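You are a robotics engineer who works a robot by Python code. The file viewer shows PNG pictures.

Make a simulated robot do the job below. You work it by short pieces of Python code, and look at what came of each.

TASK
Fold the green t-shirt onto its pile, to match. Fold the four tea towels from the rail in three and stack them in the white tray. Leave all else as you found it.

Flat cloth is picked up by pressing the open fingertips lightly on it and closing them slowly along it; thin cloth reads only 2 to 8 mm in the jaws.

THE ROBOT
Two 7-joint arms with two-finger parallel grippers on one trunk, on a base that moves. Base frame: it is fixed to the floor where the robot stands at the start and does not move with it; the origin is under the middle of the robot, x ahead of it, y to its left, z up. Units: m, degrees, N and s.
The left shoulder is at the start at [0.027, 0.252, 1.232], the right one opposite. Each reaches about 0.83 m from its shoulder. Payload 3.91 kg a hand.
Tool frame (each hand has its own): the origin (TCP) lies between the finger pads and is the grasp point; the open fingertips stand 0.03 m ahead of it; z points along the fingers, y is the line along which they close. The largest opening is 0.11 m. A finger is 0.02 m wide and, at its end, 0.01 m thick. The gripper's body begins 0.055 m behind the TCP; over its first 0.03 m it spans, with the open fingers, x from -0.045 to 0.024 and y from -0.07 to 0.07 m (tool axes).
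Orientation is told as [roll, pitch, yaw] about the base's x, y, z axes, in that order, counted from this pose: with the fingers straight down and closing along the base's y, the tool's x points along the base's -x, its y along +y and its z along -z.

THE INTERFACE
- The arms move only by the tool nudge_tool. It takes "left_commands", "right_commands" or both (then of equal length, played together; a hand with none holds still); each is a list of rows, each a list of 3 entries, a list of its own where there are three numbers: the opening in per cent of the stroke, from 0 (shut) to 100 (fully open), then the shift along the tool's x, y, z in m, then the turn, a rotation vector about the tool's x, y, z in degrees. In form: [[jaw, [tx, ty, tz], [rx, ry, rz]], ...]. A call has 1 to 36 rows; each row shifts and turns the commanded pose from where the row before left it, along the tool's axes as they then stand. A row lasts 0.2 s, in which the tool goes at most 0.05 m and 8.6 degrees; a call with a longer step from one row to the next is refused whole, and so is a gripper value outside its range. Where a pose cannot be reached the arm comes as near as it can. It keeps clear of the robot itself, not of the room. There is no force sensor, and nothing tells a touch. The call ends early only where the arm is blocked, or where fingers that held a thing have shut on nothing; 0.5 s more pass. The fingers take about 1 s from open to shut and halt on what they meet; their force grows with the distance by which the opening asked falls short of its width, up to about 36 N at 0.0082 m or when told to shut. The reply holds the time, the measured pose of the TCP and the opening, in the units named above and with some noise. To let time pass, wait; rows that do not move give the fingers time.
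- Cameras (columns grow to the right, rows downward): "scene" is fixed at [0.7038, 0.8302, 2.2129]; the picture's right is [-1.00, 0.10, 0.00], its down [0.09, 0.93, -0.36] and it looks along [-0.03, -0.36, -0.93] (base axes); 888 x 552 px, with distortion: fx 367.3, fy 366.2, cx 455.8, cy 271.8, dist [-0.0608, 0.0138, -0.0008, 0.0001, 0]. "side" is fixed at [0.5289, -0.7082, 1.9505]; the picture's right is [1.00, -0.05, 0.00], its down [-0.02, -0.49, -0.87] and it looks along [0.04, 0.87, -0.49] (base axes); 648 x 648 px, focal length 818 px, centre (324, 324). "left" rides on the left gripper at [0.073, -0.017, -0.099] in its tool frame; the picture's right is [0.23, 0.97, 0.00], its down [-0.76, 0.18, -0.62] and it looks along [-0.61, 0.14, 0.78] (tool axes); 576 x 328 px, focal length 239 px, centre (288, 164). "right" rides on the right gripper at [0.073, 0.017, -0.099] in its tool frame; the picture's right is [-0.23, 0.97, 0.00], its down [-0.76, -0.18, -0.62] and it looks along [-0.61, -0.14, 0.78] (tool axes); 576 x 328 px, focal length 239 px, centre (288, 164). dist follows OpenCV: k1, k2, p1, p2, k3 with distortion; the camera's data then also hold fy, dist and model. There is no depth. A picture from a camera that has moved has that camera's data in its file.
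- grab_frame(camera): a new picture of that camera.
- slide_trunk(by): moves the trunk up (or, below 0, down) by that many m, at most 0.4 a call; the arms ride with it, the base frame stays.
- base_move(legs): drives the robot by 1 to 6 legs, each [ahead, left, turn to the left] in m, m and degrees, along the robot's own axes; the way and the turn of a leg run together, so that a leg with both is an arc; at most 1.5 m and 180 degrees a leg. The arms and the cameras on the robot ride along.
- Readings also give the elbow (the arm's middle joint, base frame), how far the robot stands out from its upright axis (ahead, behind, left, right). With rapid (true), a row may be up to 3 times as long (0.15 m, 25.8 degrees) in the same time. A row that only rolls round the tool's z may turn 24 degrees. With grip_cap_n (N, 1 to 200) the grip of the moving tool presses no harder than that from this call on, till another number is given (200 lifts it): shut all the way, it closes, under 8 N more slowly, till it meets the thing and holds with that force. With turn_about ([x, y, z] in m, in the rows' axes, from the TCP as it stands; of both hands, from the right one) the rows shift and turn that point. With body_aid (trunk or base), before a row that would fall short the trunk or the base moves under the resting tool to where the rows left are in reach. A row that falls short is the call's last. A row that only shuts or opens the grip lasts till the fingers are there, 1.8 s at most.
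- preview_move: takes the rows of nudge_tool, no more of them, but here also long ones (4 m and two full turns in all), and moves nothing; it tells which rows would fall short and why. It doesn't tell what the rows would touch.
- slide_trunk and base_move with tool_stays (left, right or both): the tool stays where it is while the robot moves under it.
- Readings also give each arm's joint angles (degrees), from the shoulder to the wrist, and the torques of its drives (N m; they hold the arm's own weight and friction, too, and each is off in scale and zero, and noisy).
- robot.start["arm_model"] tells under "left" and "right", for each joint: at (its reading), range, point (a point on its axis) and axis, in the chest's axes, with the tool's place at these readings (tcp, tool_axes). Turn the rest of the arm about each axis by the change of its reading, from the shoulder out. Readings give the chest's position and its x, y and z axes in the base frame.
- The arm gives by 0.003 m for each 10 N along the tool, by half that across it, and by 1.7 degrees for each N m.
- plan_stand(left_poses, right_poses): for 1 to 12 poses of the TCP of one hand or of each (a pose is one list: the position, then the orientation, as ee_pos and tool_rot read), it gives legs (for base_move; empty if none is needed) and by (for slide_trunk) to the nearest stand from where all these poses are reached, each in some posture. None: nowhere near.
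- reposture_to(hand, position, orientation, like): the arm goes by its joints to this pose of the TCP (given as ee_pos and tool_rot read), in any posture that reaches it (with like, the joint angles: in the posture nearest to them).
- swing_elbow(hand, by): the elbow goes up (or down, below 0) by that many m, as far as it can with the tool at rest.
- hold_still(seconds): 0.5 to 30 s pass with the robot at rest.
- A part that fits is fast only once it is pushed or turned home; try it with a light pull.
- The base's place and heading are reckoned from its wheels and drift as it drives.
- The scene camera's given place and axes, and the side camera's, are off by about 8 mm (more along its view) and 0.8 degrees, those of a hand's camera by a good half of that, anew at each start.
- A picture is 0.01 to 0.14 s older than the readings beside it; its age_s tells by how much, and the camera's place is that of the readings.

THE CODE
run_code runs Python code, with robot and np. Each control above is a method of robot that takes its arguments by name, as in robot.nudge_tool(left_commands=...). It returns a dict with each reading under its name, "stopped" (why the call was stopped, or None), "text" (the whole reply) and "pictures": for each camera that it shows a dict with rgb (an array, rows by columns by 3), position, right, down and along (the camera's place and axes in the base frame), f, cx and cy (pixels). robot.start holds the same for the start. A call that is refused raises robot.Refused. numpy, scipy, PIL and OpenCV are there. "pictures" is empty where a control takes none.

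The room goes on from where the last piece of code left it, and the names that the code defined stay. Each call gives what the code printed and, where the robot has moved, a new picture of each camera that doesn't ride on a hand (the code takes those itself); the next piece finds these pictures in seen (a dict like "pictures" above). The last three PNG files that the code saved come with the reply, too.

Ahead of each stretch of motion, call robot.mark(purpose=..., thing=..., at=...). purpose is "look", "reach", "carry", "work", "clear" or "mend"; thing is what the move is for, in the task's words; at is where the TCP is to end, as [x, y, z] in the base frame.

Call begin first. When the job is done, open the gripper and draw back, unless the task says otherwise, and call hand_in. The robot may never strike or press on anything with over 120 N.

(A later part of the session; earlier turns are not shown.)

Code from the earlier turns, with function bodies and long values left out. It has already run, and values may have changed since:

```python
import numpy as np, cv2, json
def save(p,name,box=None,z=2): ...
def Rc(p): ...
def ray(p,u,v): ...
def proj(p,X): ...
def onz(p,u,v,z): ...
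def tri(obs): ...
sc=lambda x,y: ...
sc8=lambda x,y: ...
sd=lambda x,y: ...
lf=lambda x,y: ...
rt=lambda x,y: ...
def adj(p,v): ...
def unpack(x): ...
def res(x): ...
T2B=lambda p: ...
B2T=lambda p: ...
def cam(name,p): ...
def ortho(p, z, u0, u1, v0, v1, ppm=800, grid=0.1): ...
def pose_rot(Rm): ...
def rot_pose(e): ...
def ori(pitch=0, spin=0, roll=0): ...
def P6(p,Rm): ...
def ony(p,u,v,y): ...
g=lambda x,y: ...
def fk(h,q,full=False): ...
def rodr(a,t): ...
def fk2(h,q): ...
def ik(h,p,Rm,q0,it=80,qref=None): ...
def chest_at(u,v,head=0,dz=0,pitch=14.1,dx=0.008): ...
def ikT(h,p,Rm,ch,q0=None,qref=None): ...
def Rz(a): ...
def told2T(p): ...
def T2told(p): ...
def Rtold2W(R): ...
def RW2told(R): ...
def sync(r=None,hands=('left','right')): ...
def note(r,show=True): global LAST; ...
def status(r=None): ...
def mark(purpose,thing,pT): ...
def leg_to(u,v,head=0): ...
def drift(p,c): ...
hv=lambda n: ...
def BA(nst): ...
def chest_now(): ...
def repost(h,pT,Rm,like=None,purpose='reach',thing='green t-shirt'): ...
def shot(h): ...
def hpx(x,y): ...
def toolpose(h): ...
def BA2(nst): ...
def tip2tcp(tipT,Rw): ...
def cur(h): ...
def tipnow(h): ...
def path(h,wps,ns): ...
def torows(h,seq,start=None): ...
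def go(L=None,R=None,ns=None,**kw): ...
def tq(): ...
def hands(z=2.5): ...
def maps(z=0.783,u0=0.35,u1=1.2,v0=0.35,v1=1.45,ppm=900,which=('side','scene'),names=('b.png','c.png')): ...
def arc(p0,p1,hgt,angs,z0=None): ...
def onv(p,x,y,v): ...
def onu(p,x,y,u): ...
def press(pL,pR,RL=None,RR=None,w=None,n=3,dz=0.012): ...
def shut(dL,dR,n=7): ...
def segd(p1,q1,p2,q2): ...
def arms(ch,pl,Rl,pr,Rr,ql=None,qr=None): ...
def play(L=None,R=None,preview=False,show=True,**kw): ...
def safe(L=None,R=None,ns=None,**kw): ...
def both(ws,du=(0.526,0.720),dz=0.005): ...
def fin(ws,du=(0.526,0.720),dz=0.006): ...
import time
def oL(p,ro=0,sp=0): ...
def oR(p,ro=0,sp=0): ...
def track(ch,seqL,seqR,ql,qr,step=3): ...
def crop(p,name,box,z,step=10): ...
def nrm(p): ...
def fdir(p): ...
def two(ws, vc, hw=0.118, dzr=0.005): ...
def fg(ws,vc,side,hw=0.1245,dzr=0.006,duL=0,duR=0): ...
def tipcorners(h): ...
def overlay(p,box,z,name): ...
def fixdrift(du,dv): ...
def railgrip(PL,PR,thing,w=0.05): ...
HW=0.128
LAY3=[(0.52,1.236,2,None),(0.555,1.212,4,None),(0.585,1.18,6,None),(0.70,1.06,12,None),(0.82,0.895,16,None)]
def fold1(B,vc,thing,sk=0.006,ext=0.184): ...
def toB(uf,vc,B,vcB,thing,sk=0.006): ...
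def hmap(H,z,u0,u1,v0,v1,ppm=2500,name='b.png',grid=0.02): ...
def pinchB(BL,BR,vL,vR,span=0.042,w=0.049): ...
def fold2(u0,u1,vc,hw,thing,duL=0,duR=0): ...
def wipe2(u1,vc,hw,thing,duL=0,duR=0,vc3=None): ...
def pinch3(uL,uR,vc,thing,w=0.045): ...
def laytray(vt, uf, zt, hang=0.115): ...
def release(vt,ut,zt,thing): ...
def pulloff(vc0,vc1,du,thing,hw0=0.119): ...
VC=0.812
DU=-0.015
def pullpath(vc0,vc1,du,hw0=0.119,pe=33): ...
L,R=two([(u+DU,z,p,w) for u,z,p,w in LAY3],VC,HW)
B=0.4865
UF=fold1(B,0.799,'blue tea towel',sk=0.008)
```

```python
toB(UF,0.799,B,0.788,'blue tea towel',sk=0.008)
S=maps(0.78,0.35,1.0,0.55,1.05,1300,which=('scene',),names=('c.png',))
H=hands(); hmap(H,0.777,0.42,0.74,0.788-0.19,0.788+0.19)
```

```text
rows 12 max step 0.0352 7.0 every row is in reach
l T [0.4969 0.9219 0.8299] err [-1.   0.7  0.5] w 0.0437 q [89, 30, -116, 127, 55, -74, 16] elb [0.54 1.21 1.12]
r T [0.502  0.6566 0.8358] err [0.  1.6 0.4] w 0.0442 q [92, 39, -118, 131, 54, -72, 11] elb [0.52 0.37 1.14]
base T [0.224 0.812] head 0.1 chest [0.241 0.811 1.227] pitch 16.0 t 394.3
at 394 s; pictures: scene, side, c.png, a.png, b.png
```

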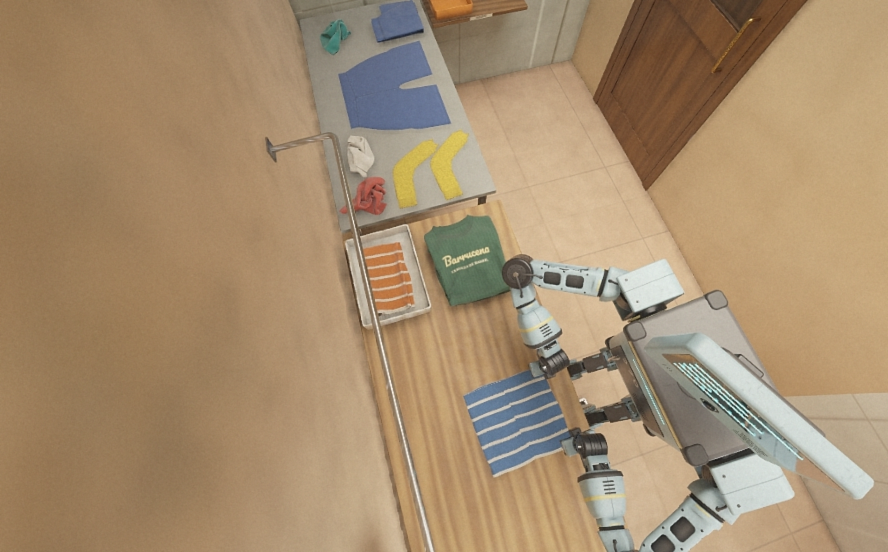

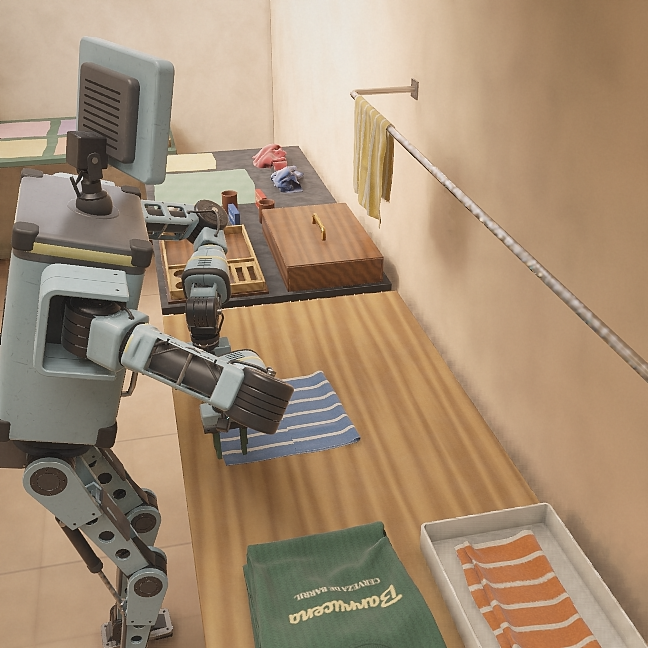

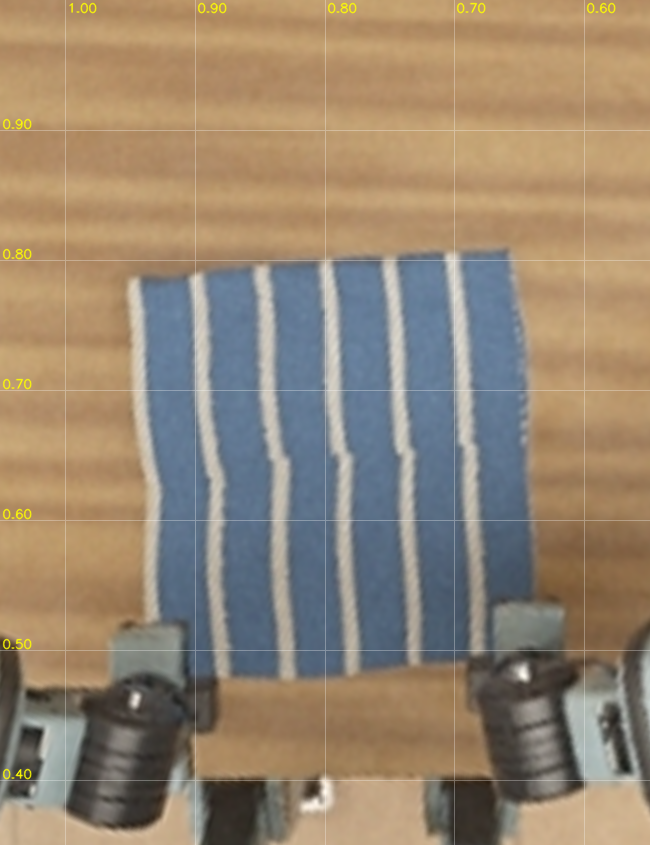

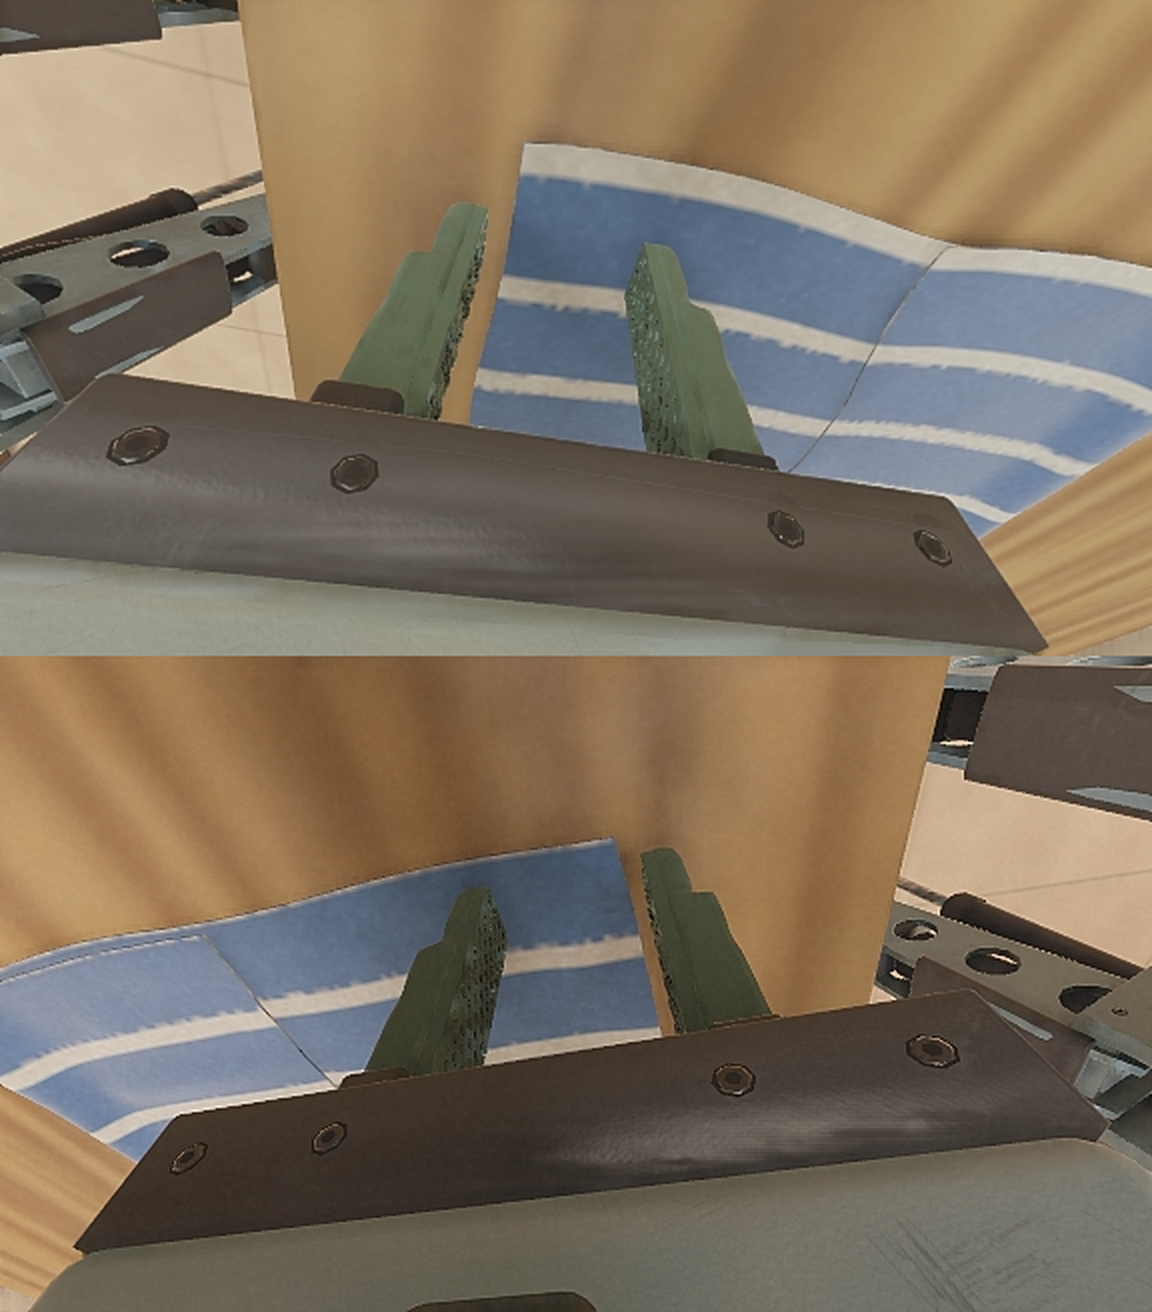

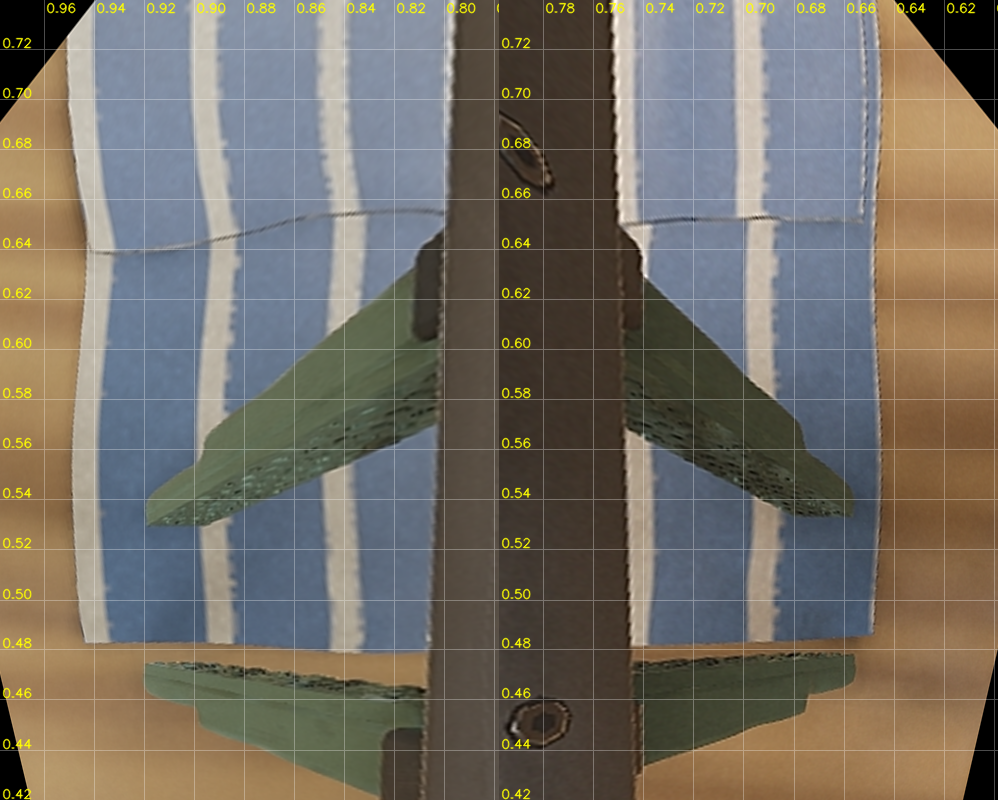

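```python
mark('reach','blue tea towel',[0.5005,0.931,0.805])
ez=pinchB(0.483,0.486,0.931,0.663)
H=hands()
```

```text
press {'left': 2.5, 'right': 2.1}
at 395 s; pictures: scene, side, a.png
```

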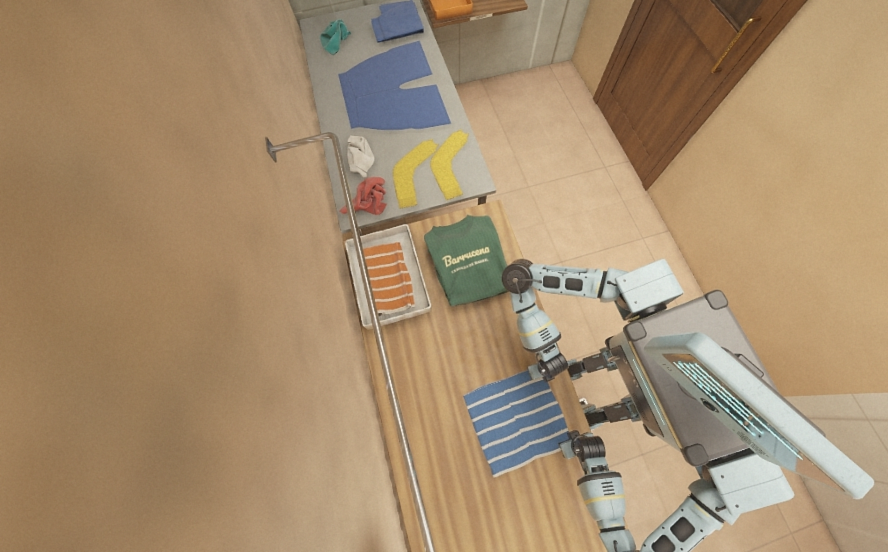

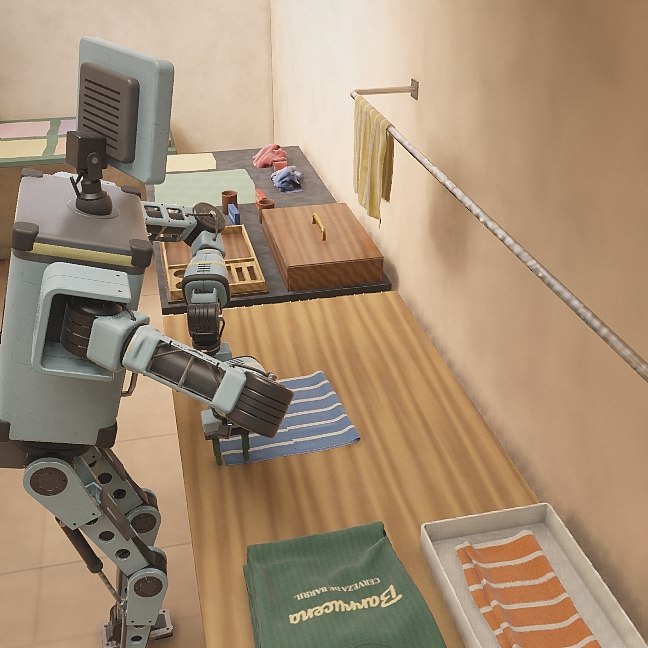

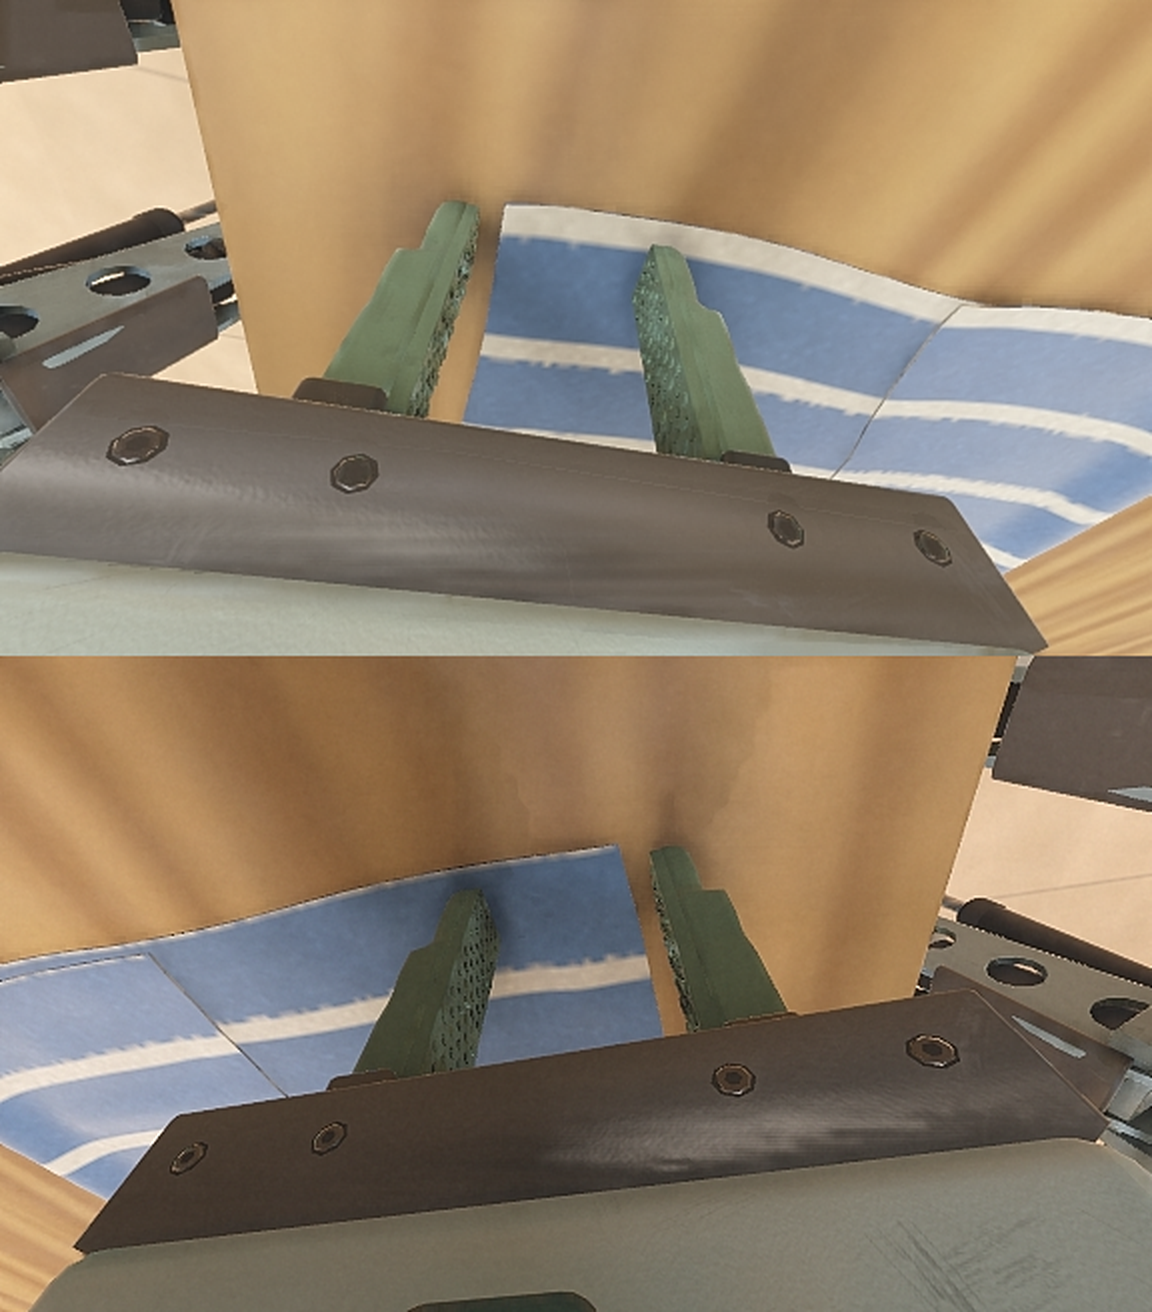

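```python
d=np.array([0.0228,0,0.0003]); shut(d,d,n=7)
H=hands()
```

```text
l T [0.5221 0.9315 0.8081] err [-0.5  0.4  2.6] w 0.0034 q [88, 32, -116, 121, 55, -70, 10] elb [0.54 1.22 1.12]
r T [0.5249 0.6644 0.8137] err [-0.9  1.3  1.9] w 0.007 q [90, 37, -117, 124, 55, -69, 7] elb [0.53 0.38 1.13]
base T [0.224 0.812] head 0.1 chest [0.24  0.811 1.228] pitch 16.0 t 397.4
at 398 s; pictures: scene, side, a.png
```

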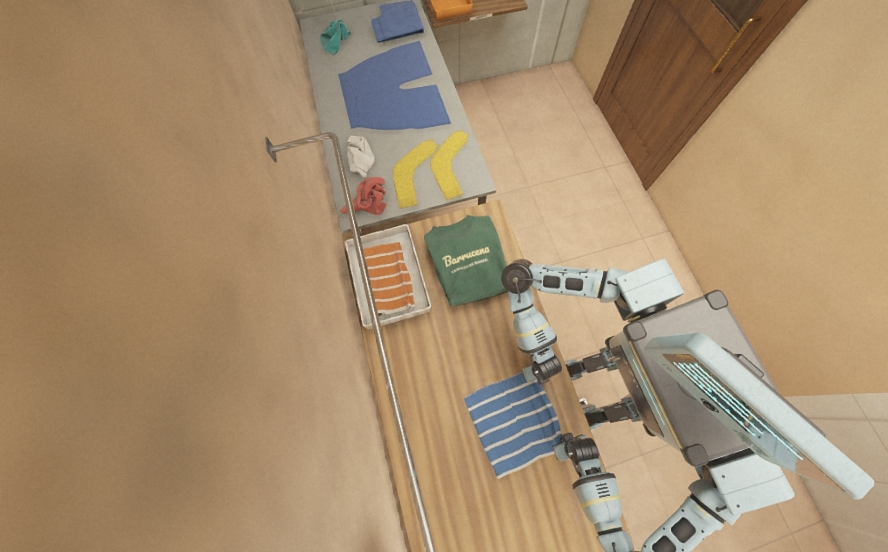

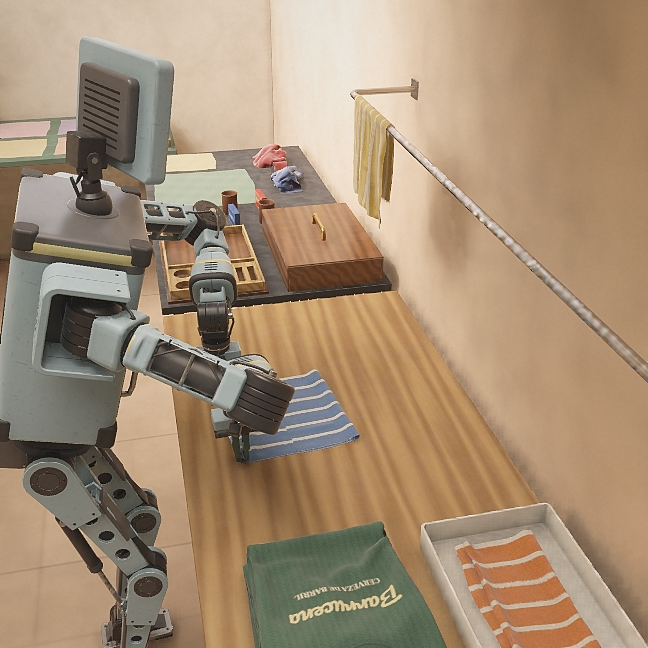

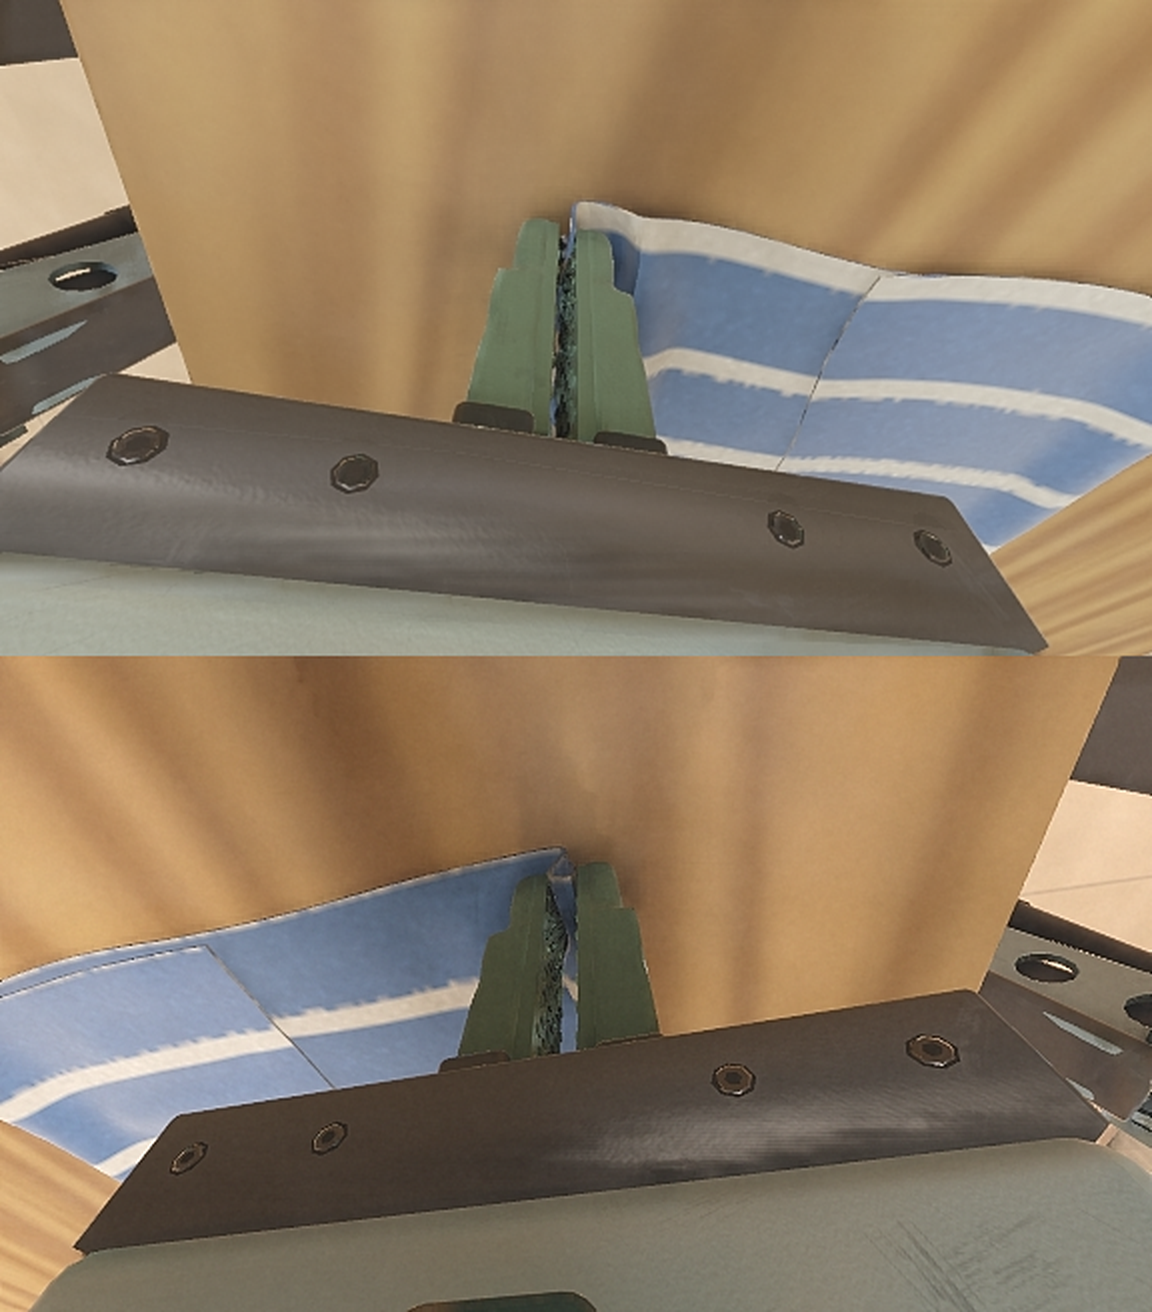

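```python
S=maps(0.78,0.35,1.0,0.55,1.05,1300,which=('scene',),names=('c.png',))
hmap(H,0.780,0.48,0.84,0.797-0.19,0.797+0.19)
```

```text
at 398 s; pictures: c.png, b.png
```

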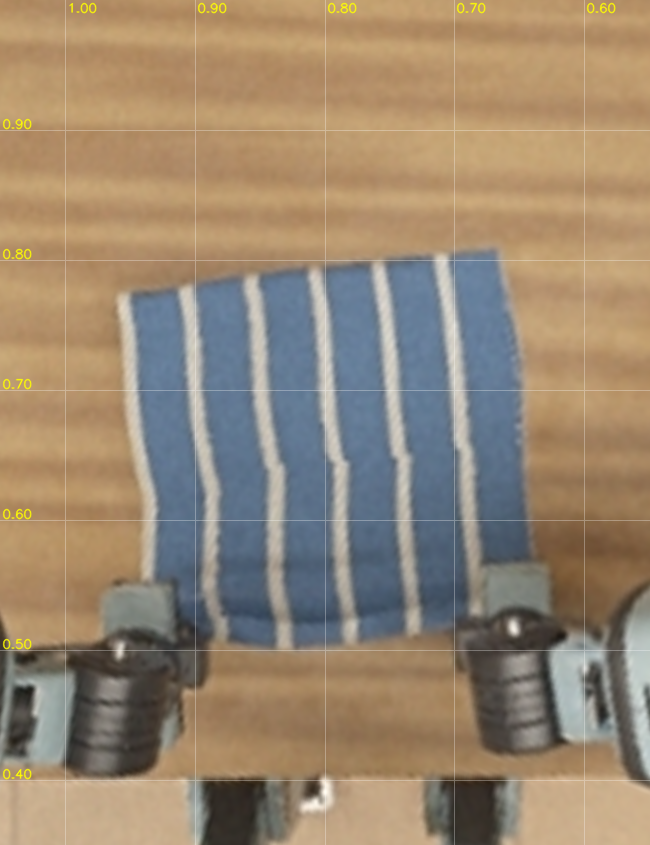

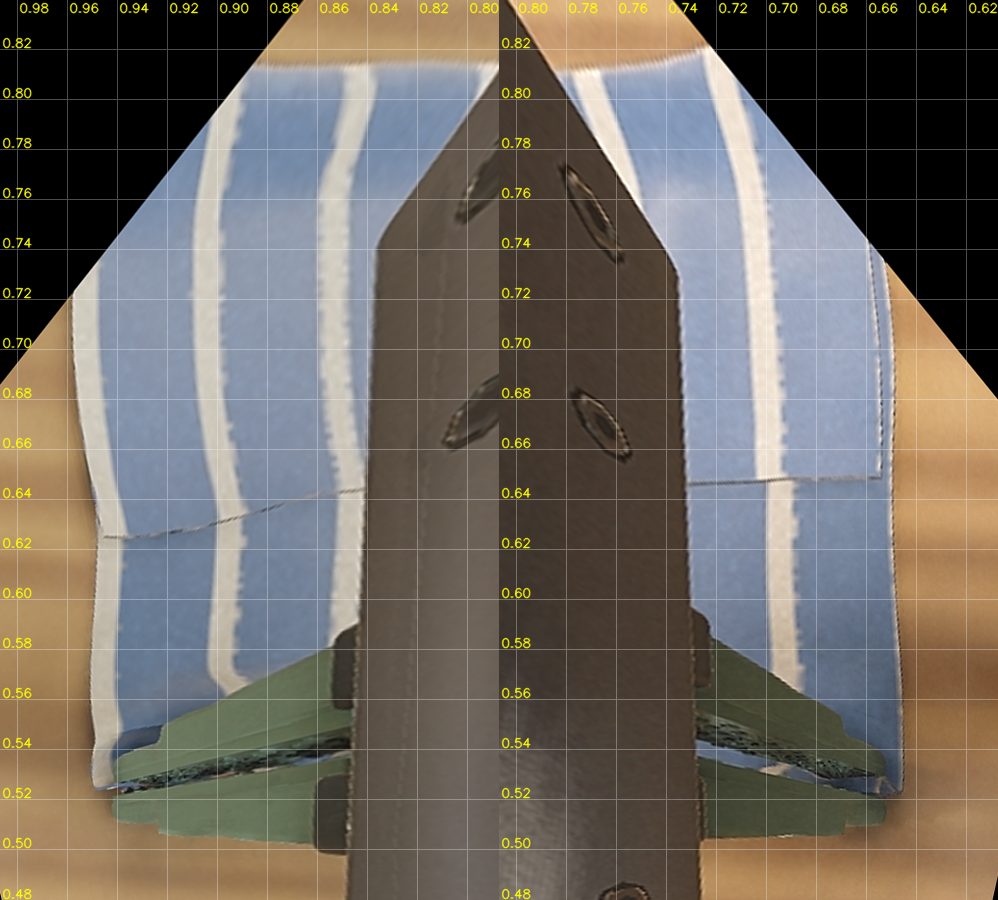

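```python
def fold2b(u0L,u0R,u1L,u1R,vc0,vc1,hw,thing):
    mark('work',thing,[u1L+0.006,vc1+hw,0.82])
    L=[];R=[]
    for f,z,p in [(0.05,0.805,0),(0.333,0.843,-4),(0.68,0.837,-8),(0.905,0.808,-11),(1,0.792,-12)]:
        vc=vc0+f*(vc1-vc0)
        L.append(([u0L+f*(u1L-u0L),vc+hw,z],oL(p),None)); R.append(([u0R+f*(u1R-u0R),vc-hw,z+0.006],oR(p),None))
    safe(L,R,[2,3,3,2,2])
fold2b(0.523,0.526,0.734,0.753,0.797,0.809,0.1335,'blue tea towel')
S=maps(0.785,0.35,1.0,0.55,1.05,1300,which=('scene',),names=('c.png',))
H=hands(); hmap(H,0.785,0.58,0.86,0.809-0.19,0.809+0.19)
```

```text
rows 12 max step 0.0318 1.5 every row is in reach
l T [0.7393 0.9434 0.8213] err [-1.1  0.7 -0. ] w 0.0034 q [91, 18, -104, 64, 94, -75, -44] elb [0.57 1.14 1.13]
r T [0.7594 0.6777 0.8275] err [-0.3  2.1  0.2] w 0.0029 q [92, 15, -105, 58, 96, -76, -48] elb [0.58 0.5  1.13]
base T [0.224 0.812] head 0.1 chest [0.24  0.811 1.227] pitch 16.0 t 400.5
at 401 s; pictures: scene, side, c.png, a.png, b.png
```

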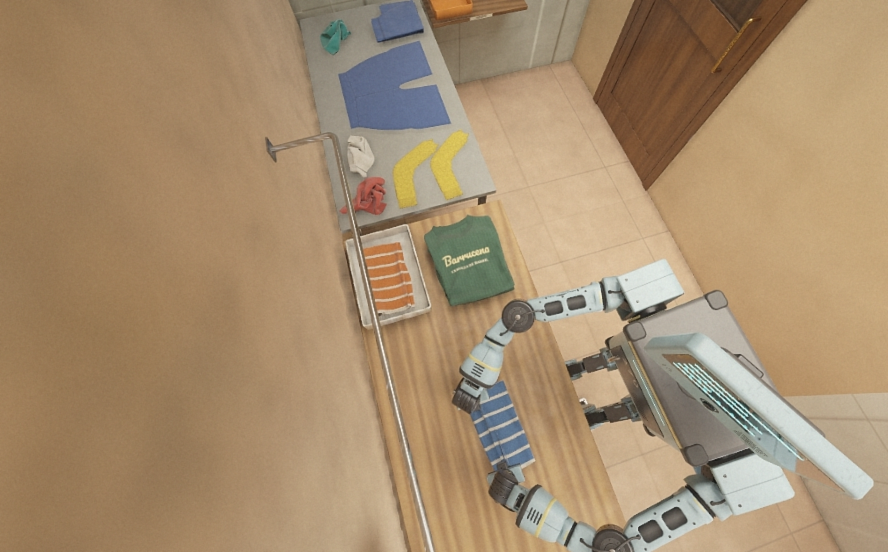

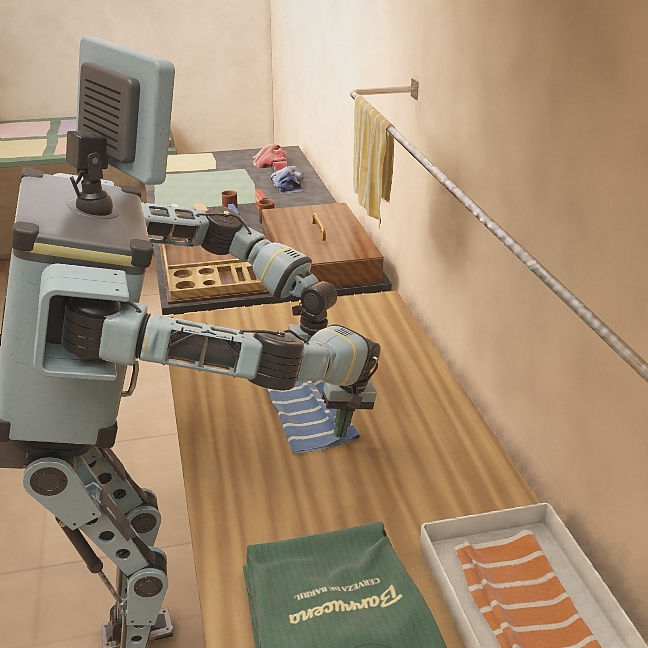

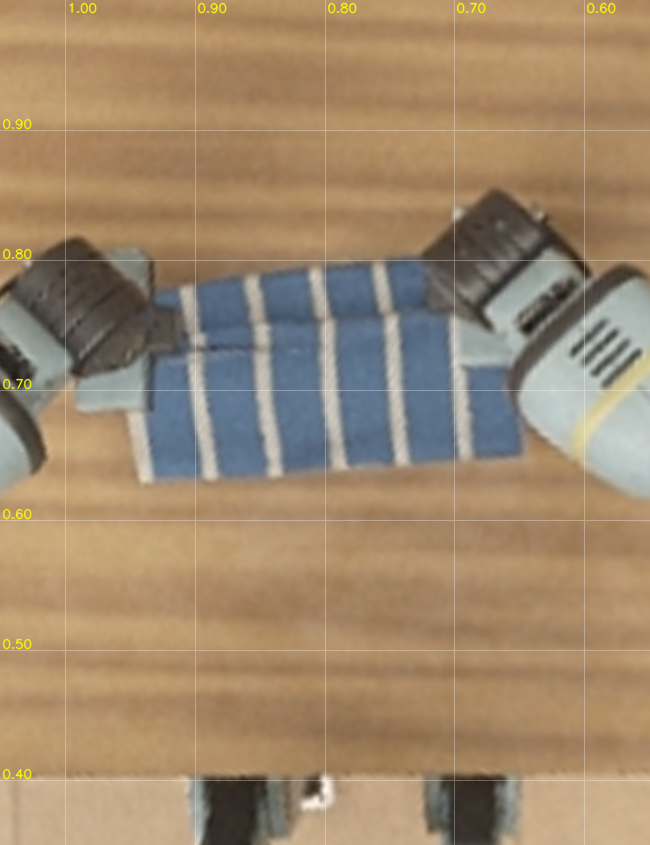

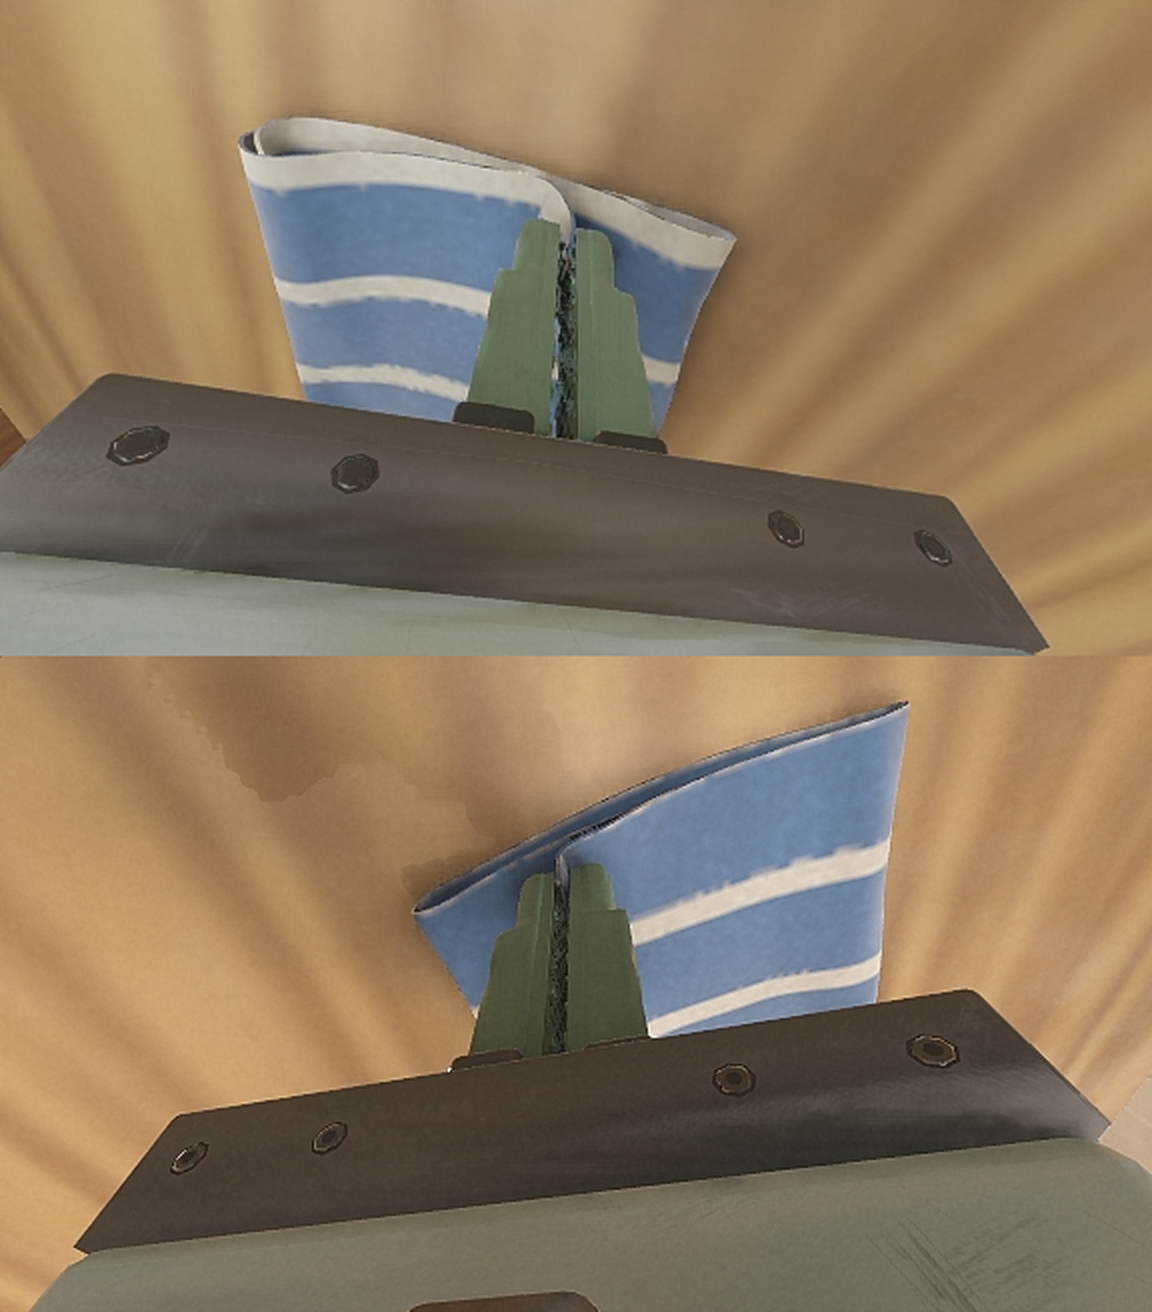

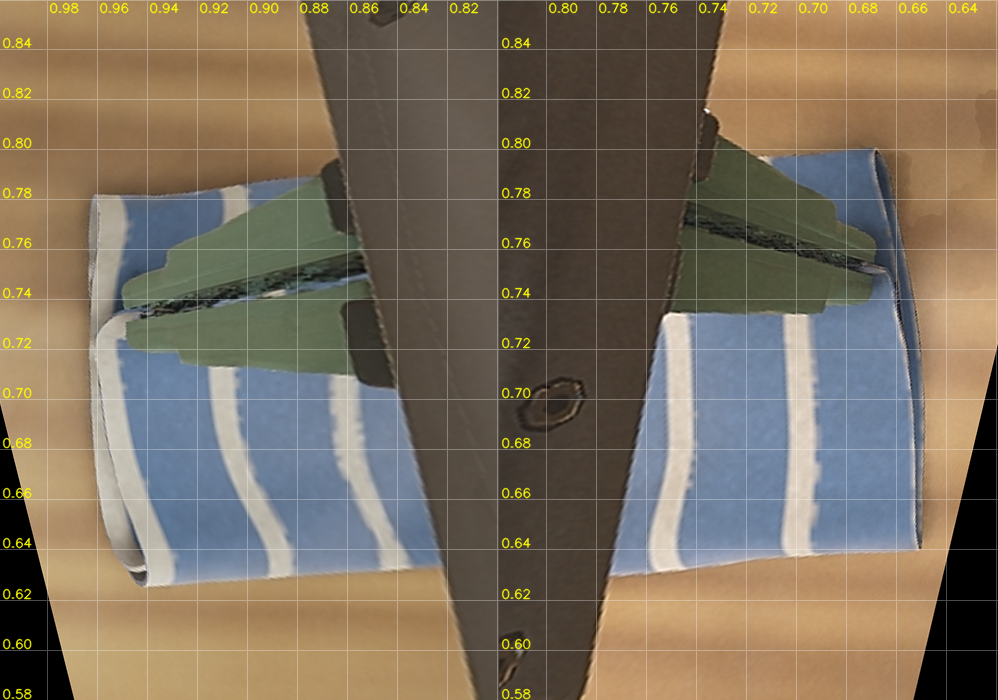

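```python
wipe2(0.7435,0.809,0.1335,'blue tea towel',duL=-0.0095,duR=0.0095,vc3=0.813)
S=maps(0.785,0.35,1.0,0.55,1.05,1300,which=('scene',),names=('c.png',))
H=hands(); hmap(H,0.789,0.60,0.88,0.811-0.19,0.811+0.19)
```

```text
rows 11 max step 0.0225 6.0 every row is in reach
l T [0.7782 0.9212 0.8502] err [0.3 0.2 0.5] w 0.0523 q [96, 18, -107, 71, 83, -66, -33] elb [0.58 1.14 1.16]
r T [0.7981 0.7059 0.8559] err [1.1 1.1 0.2] w 0.0518 q [96, 15, -105, 65, 85, -67, -37] elb [0.58 0.5  1.15]
base T [0.224 0.812] head 0.1 chest [0.241 0.811 1.227] pitch 16.1 t 403.8
at 404 s; pictures: scene, side, c.png, a.png, b.png
```

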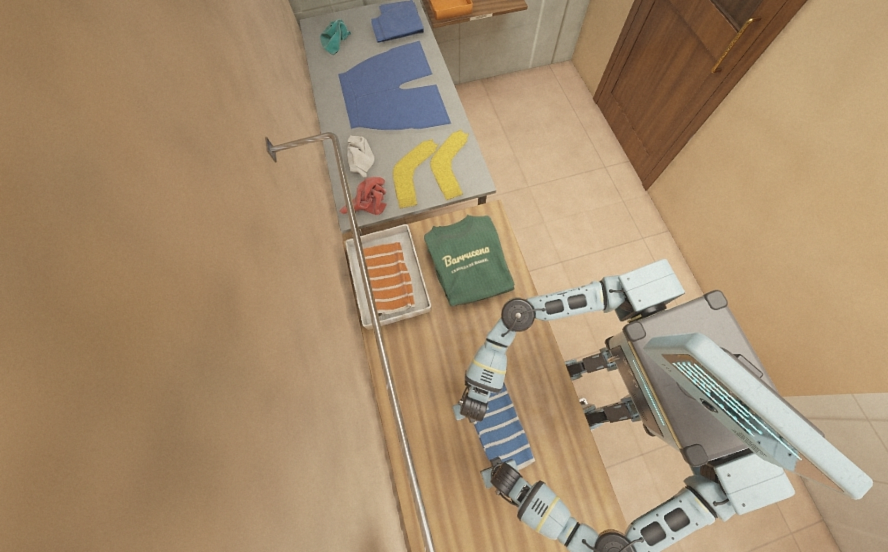

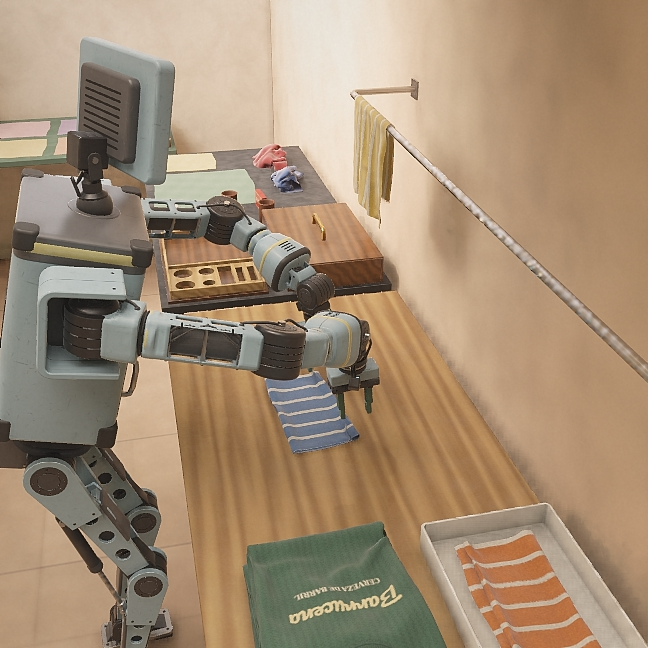

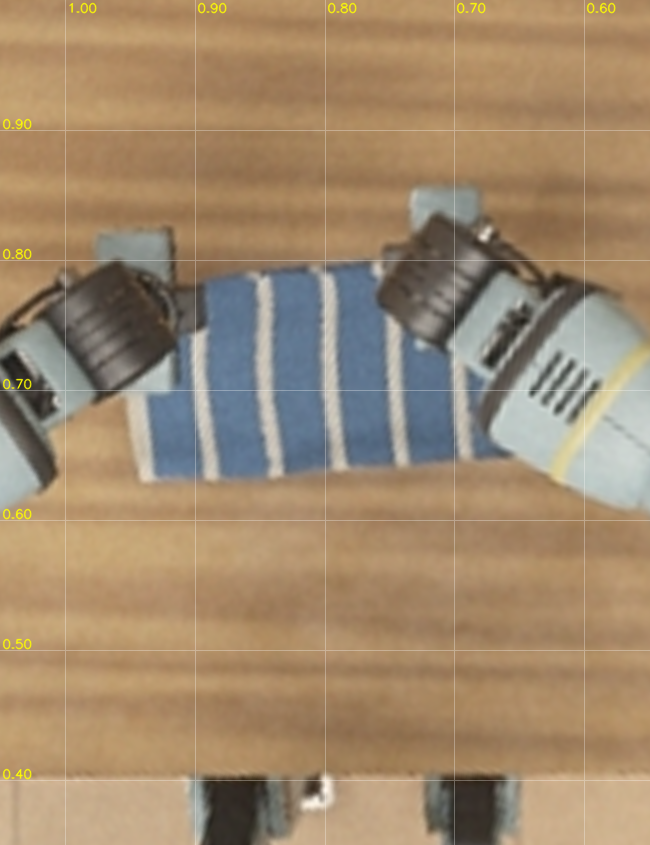

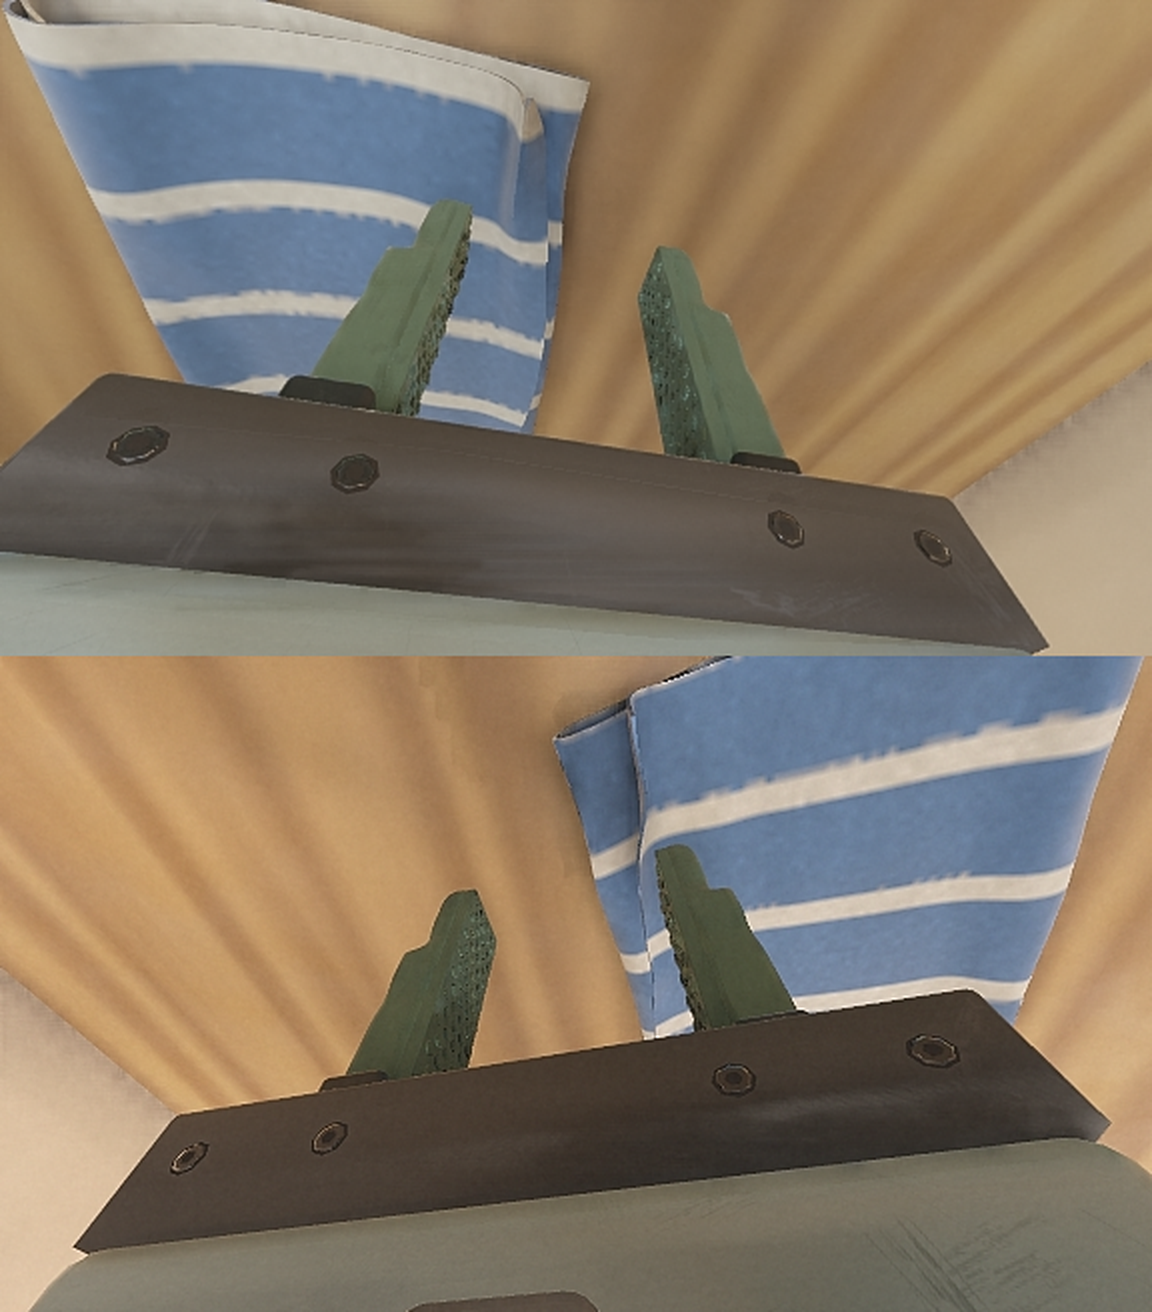

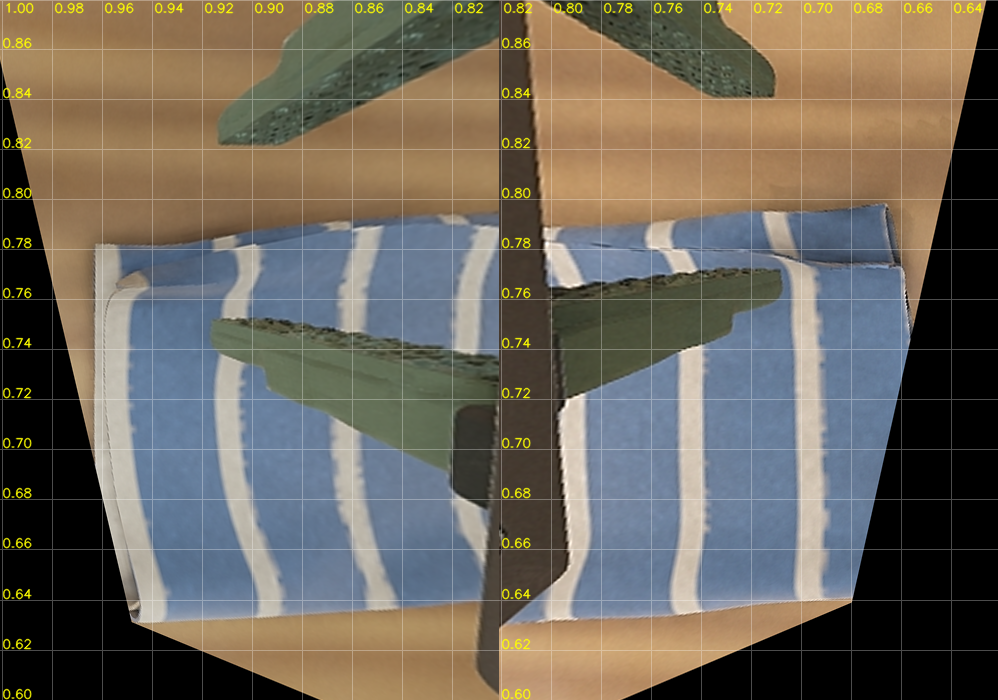

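```python
crop(H['left'],'a.png',(200,10,330,140),7)
crop(H['right'],'b.png',(250,0,380,130),7)
crop(shot('side'),'c.png',(260,360,380,470),8)
```

```text
at 404 s; pictures: a.png, b.png, c.png
```

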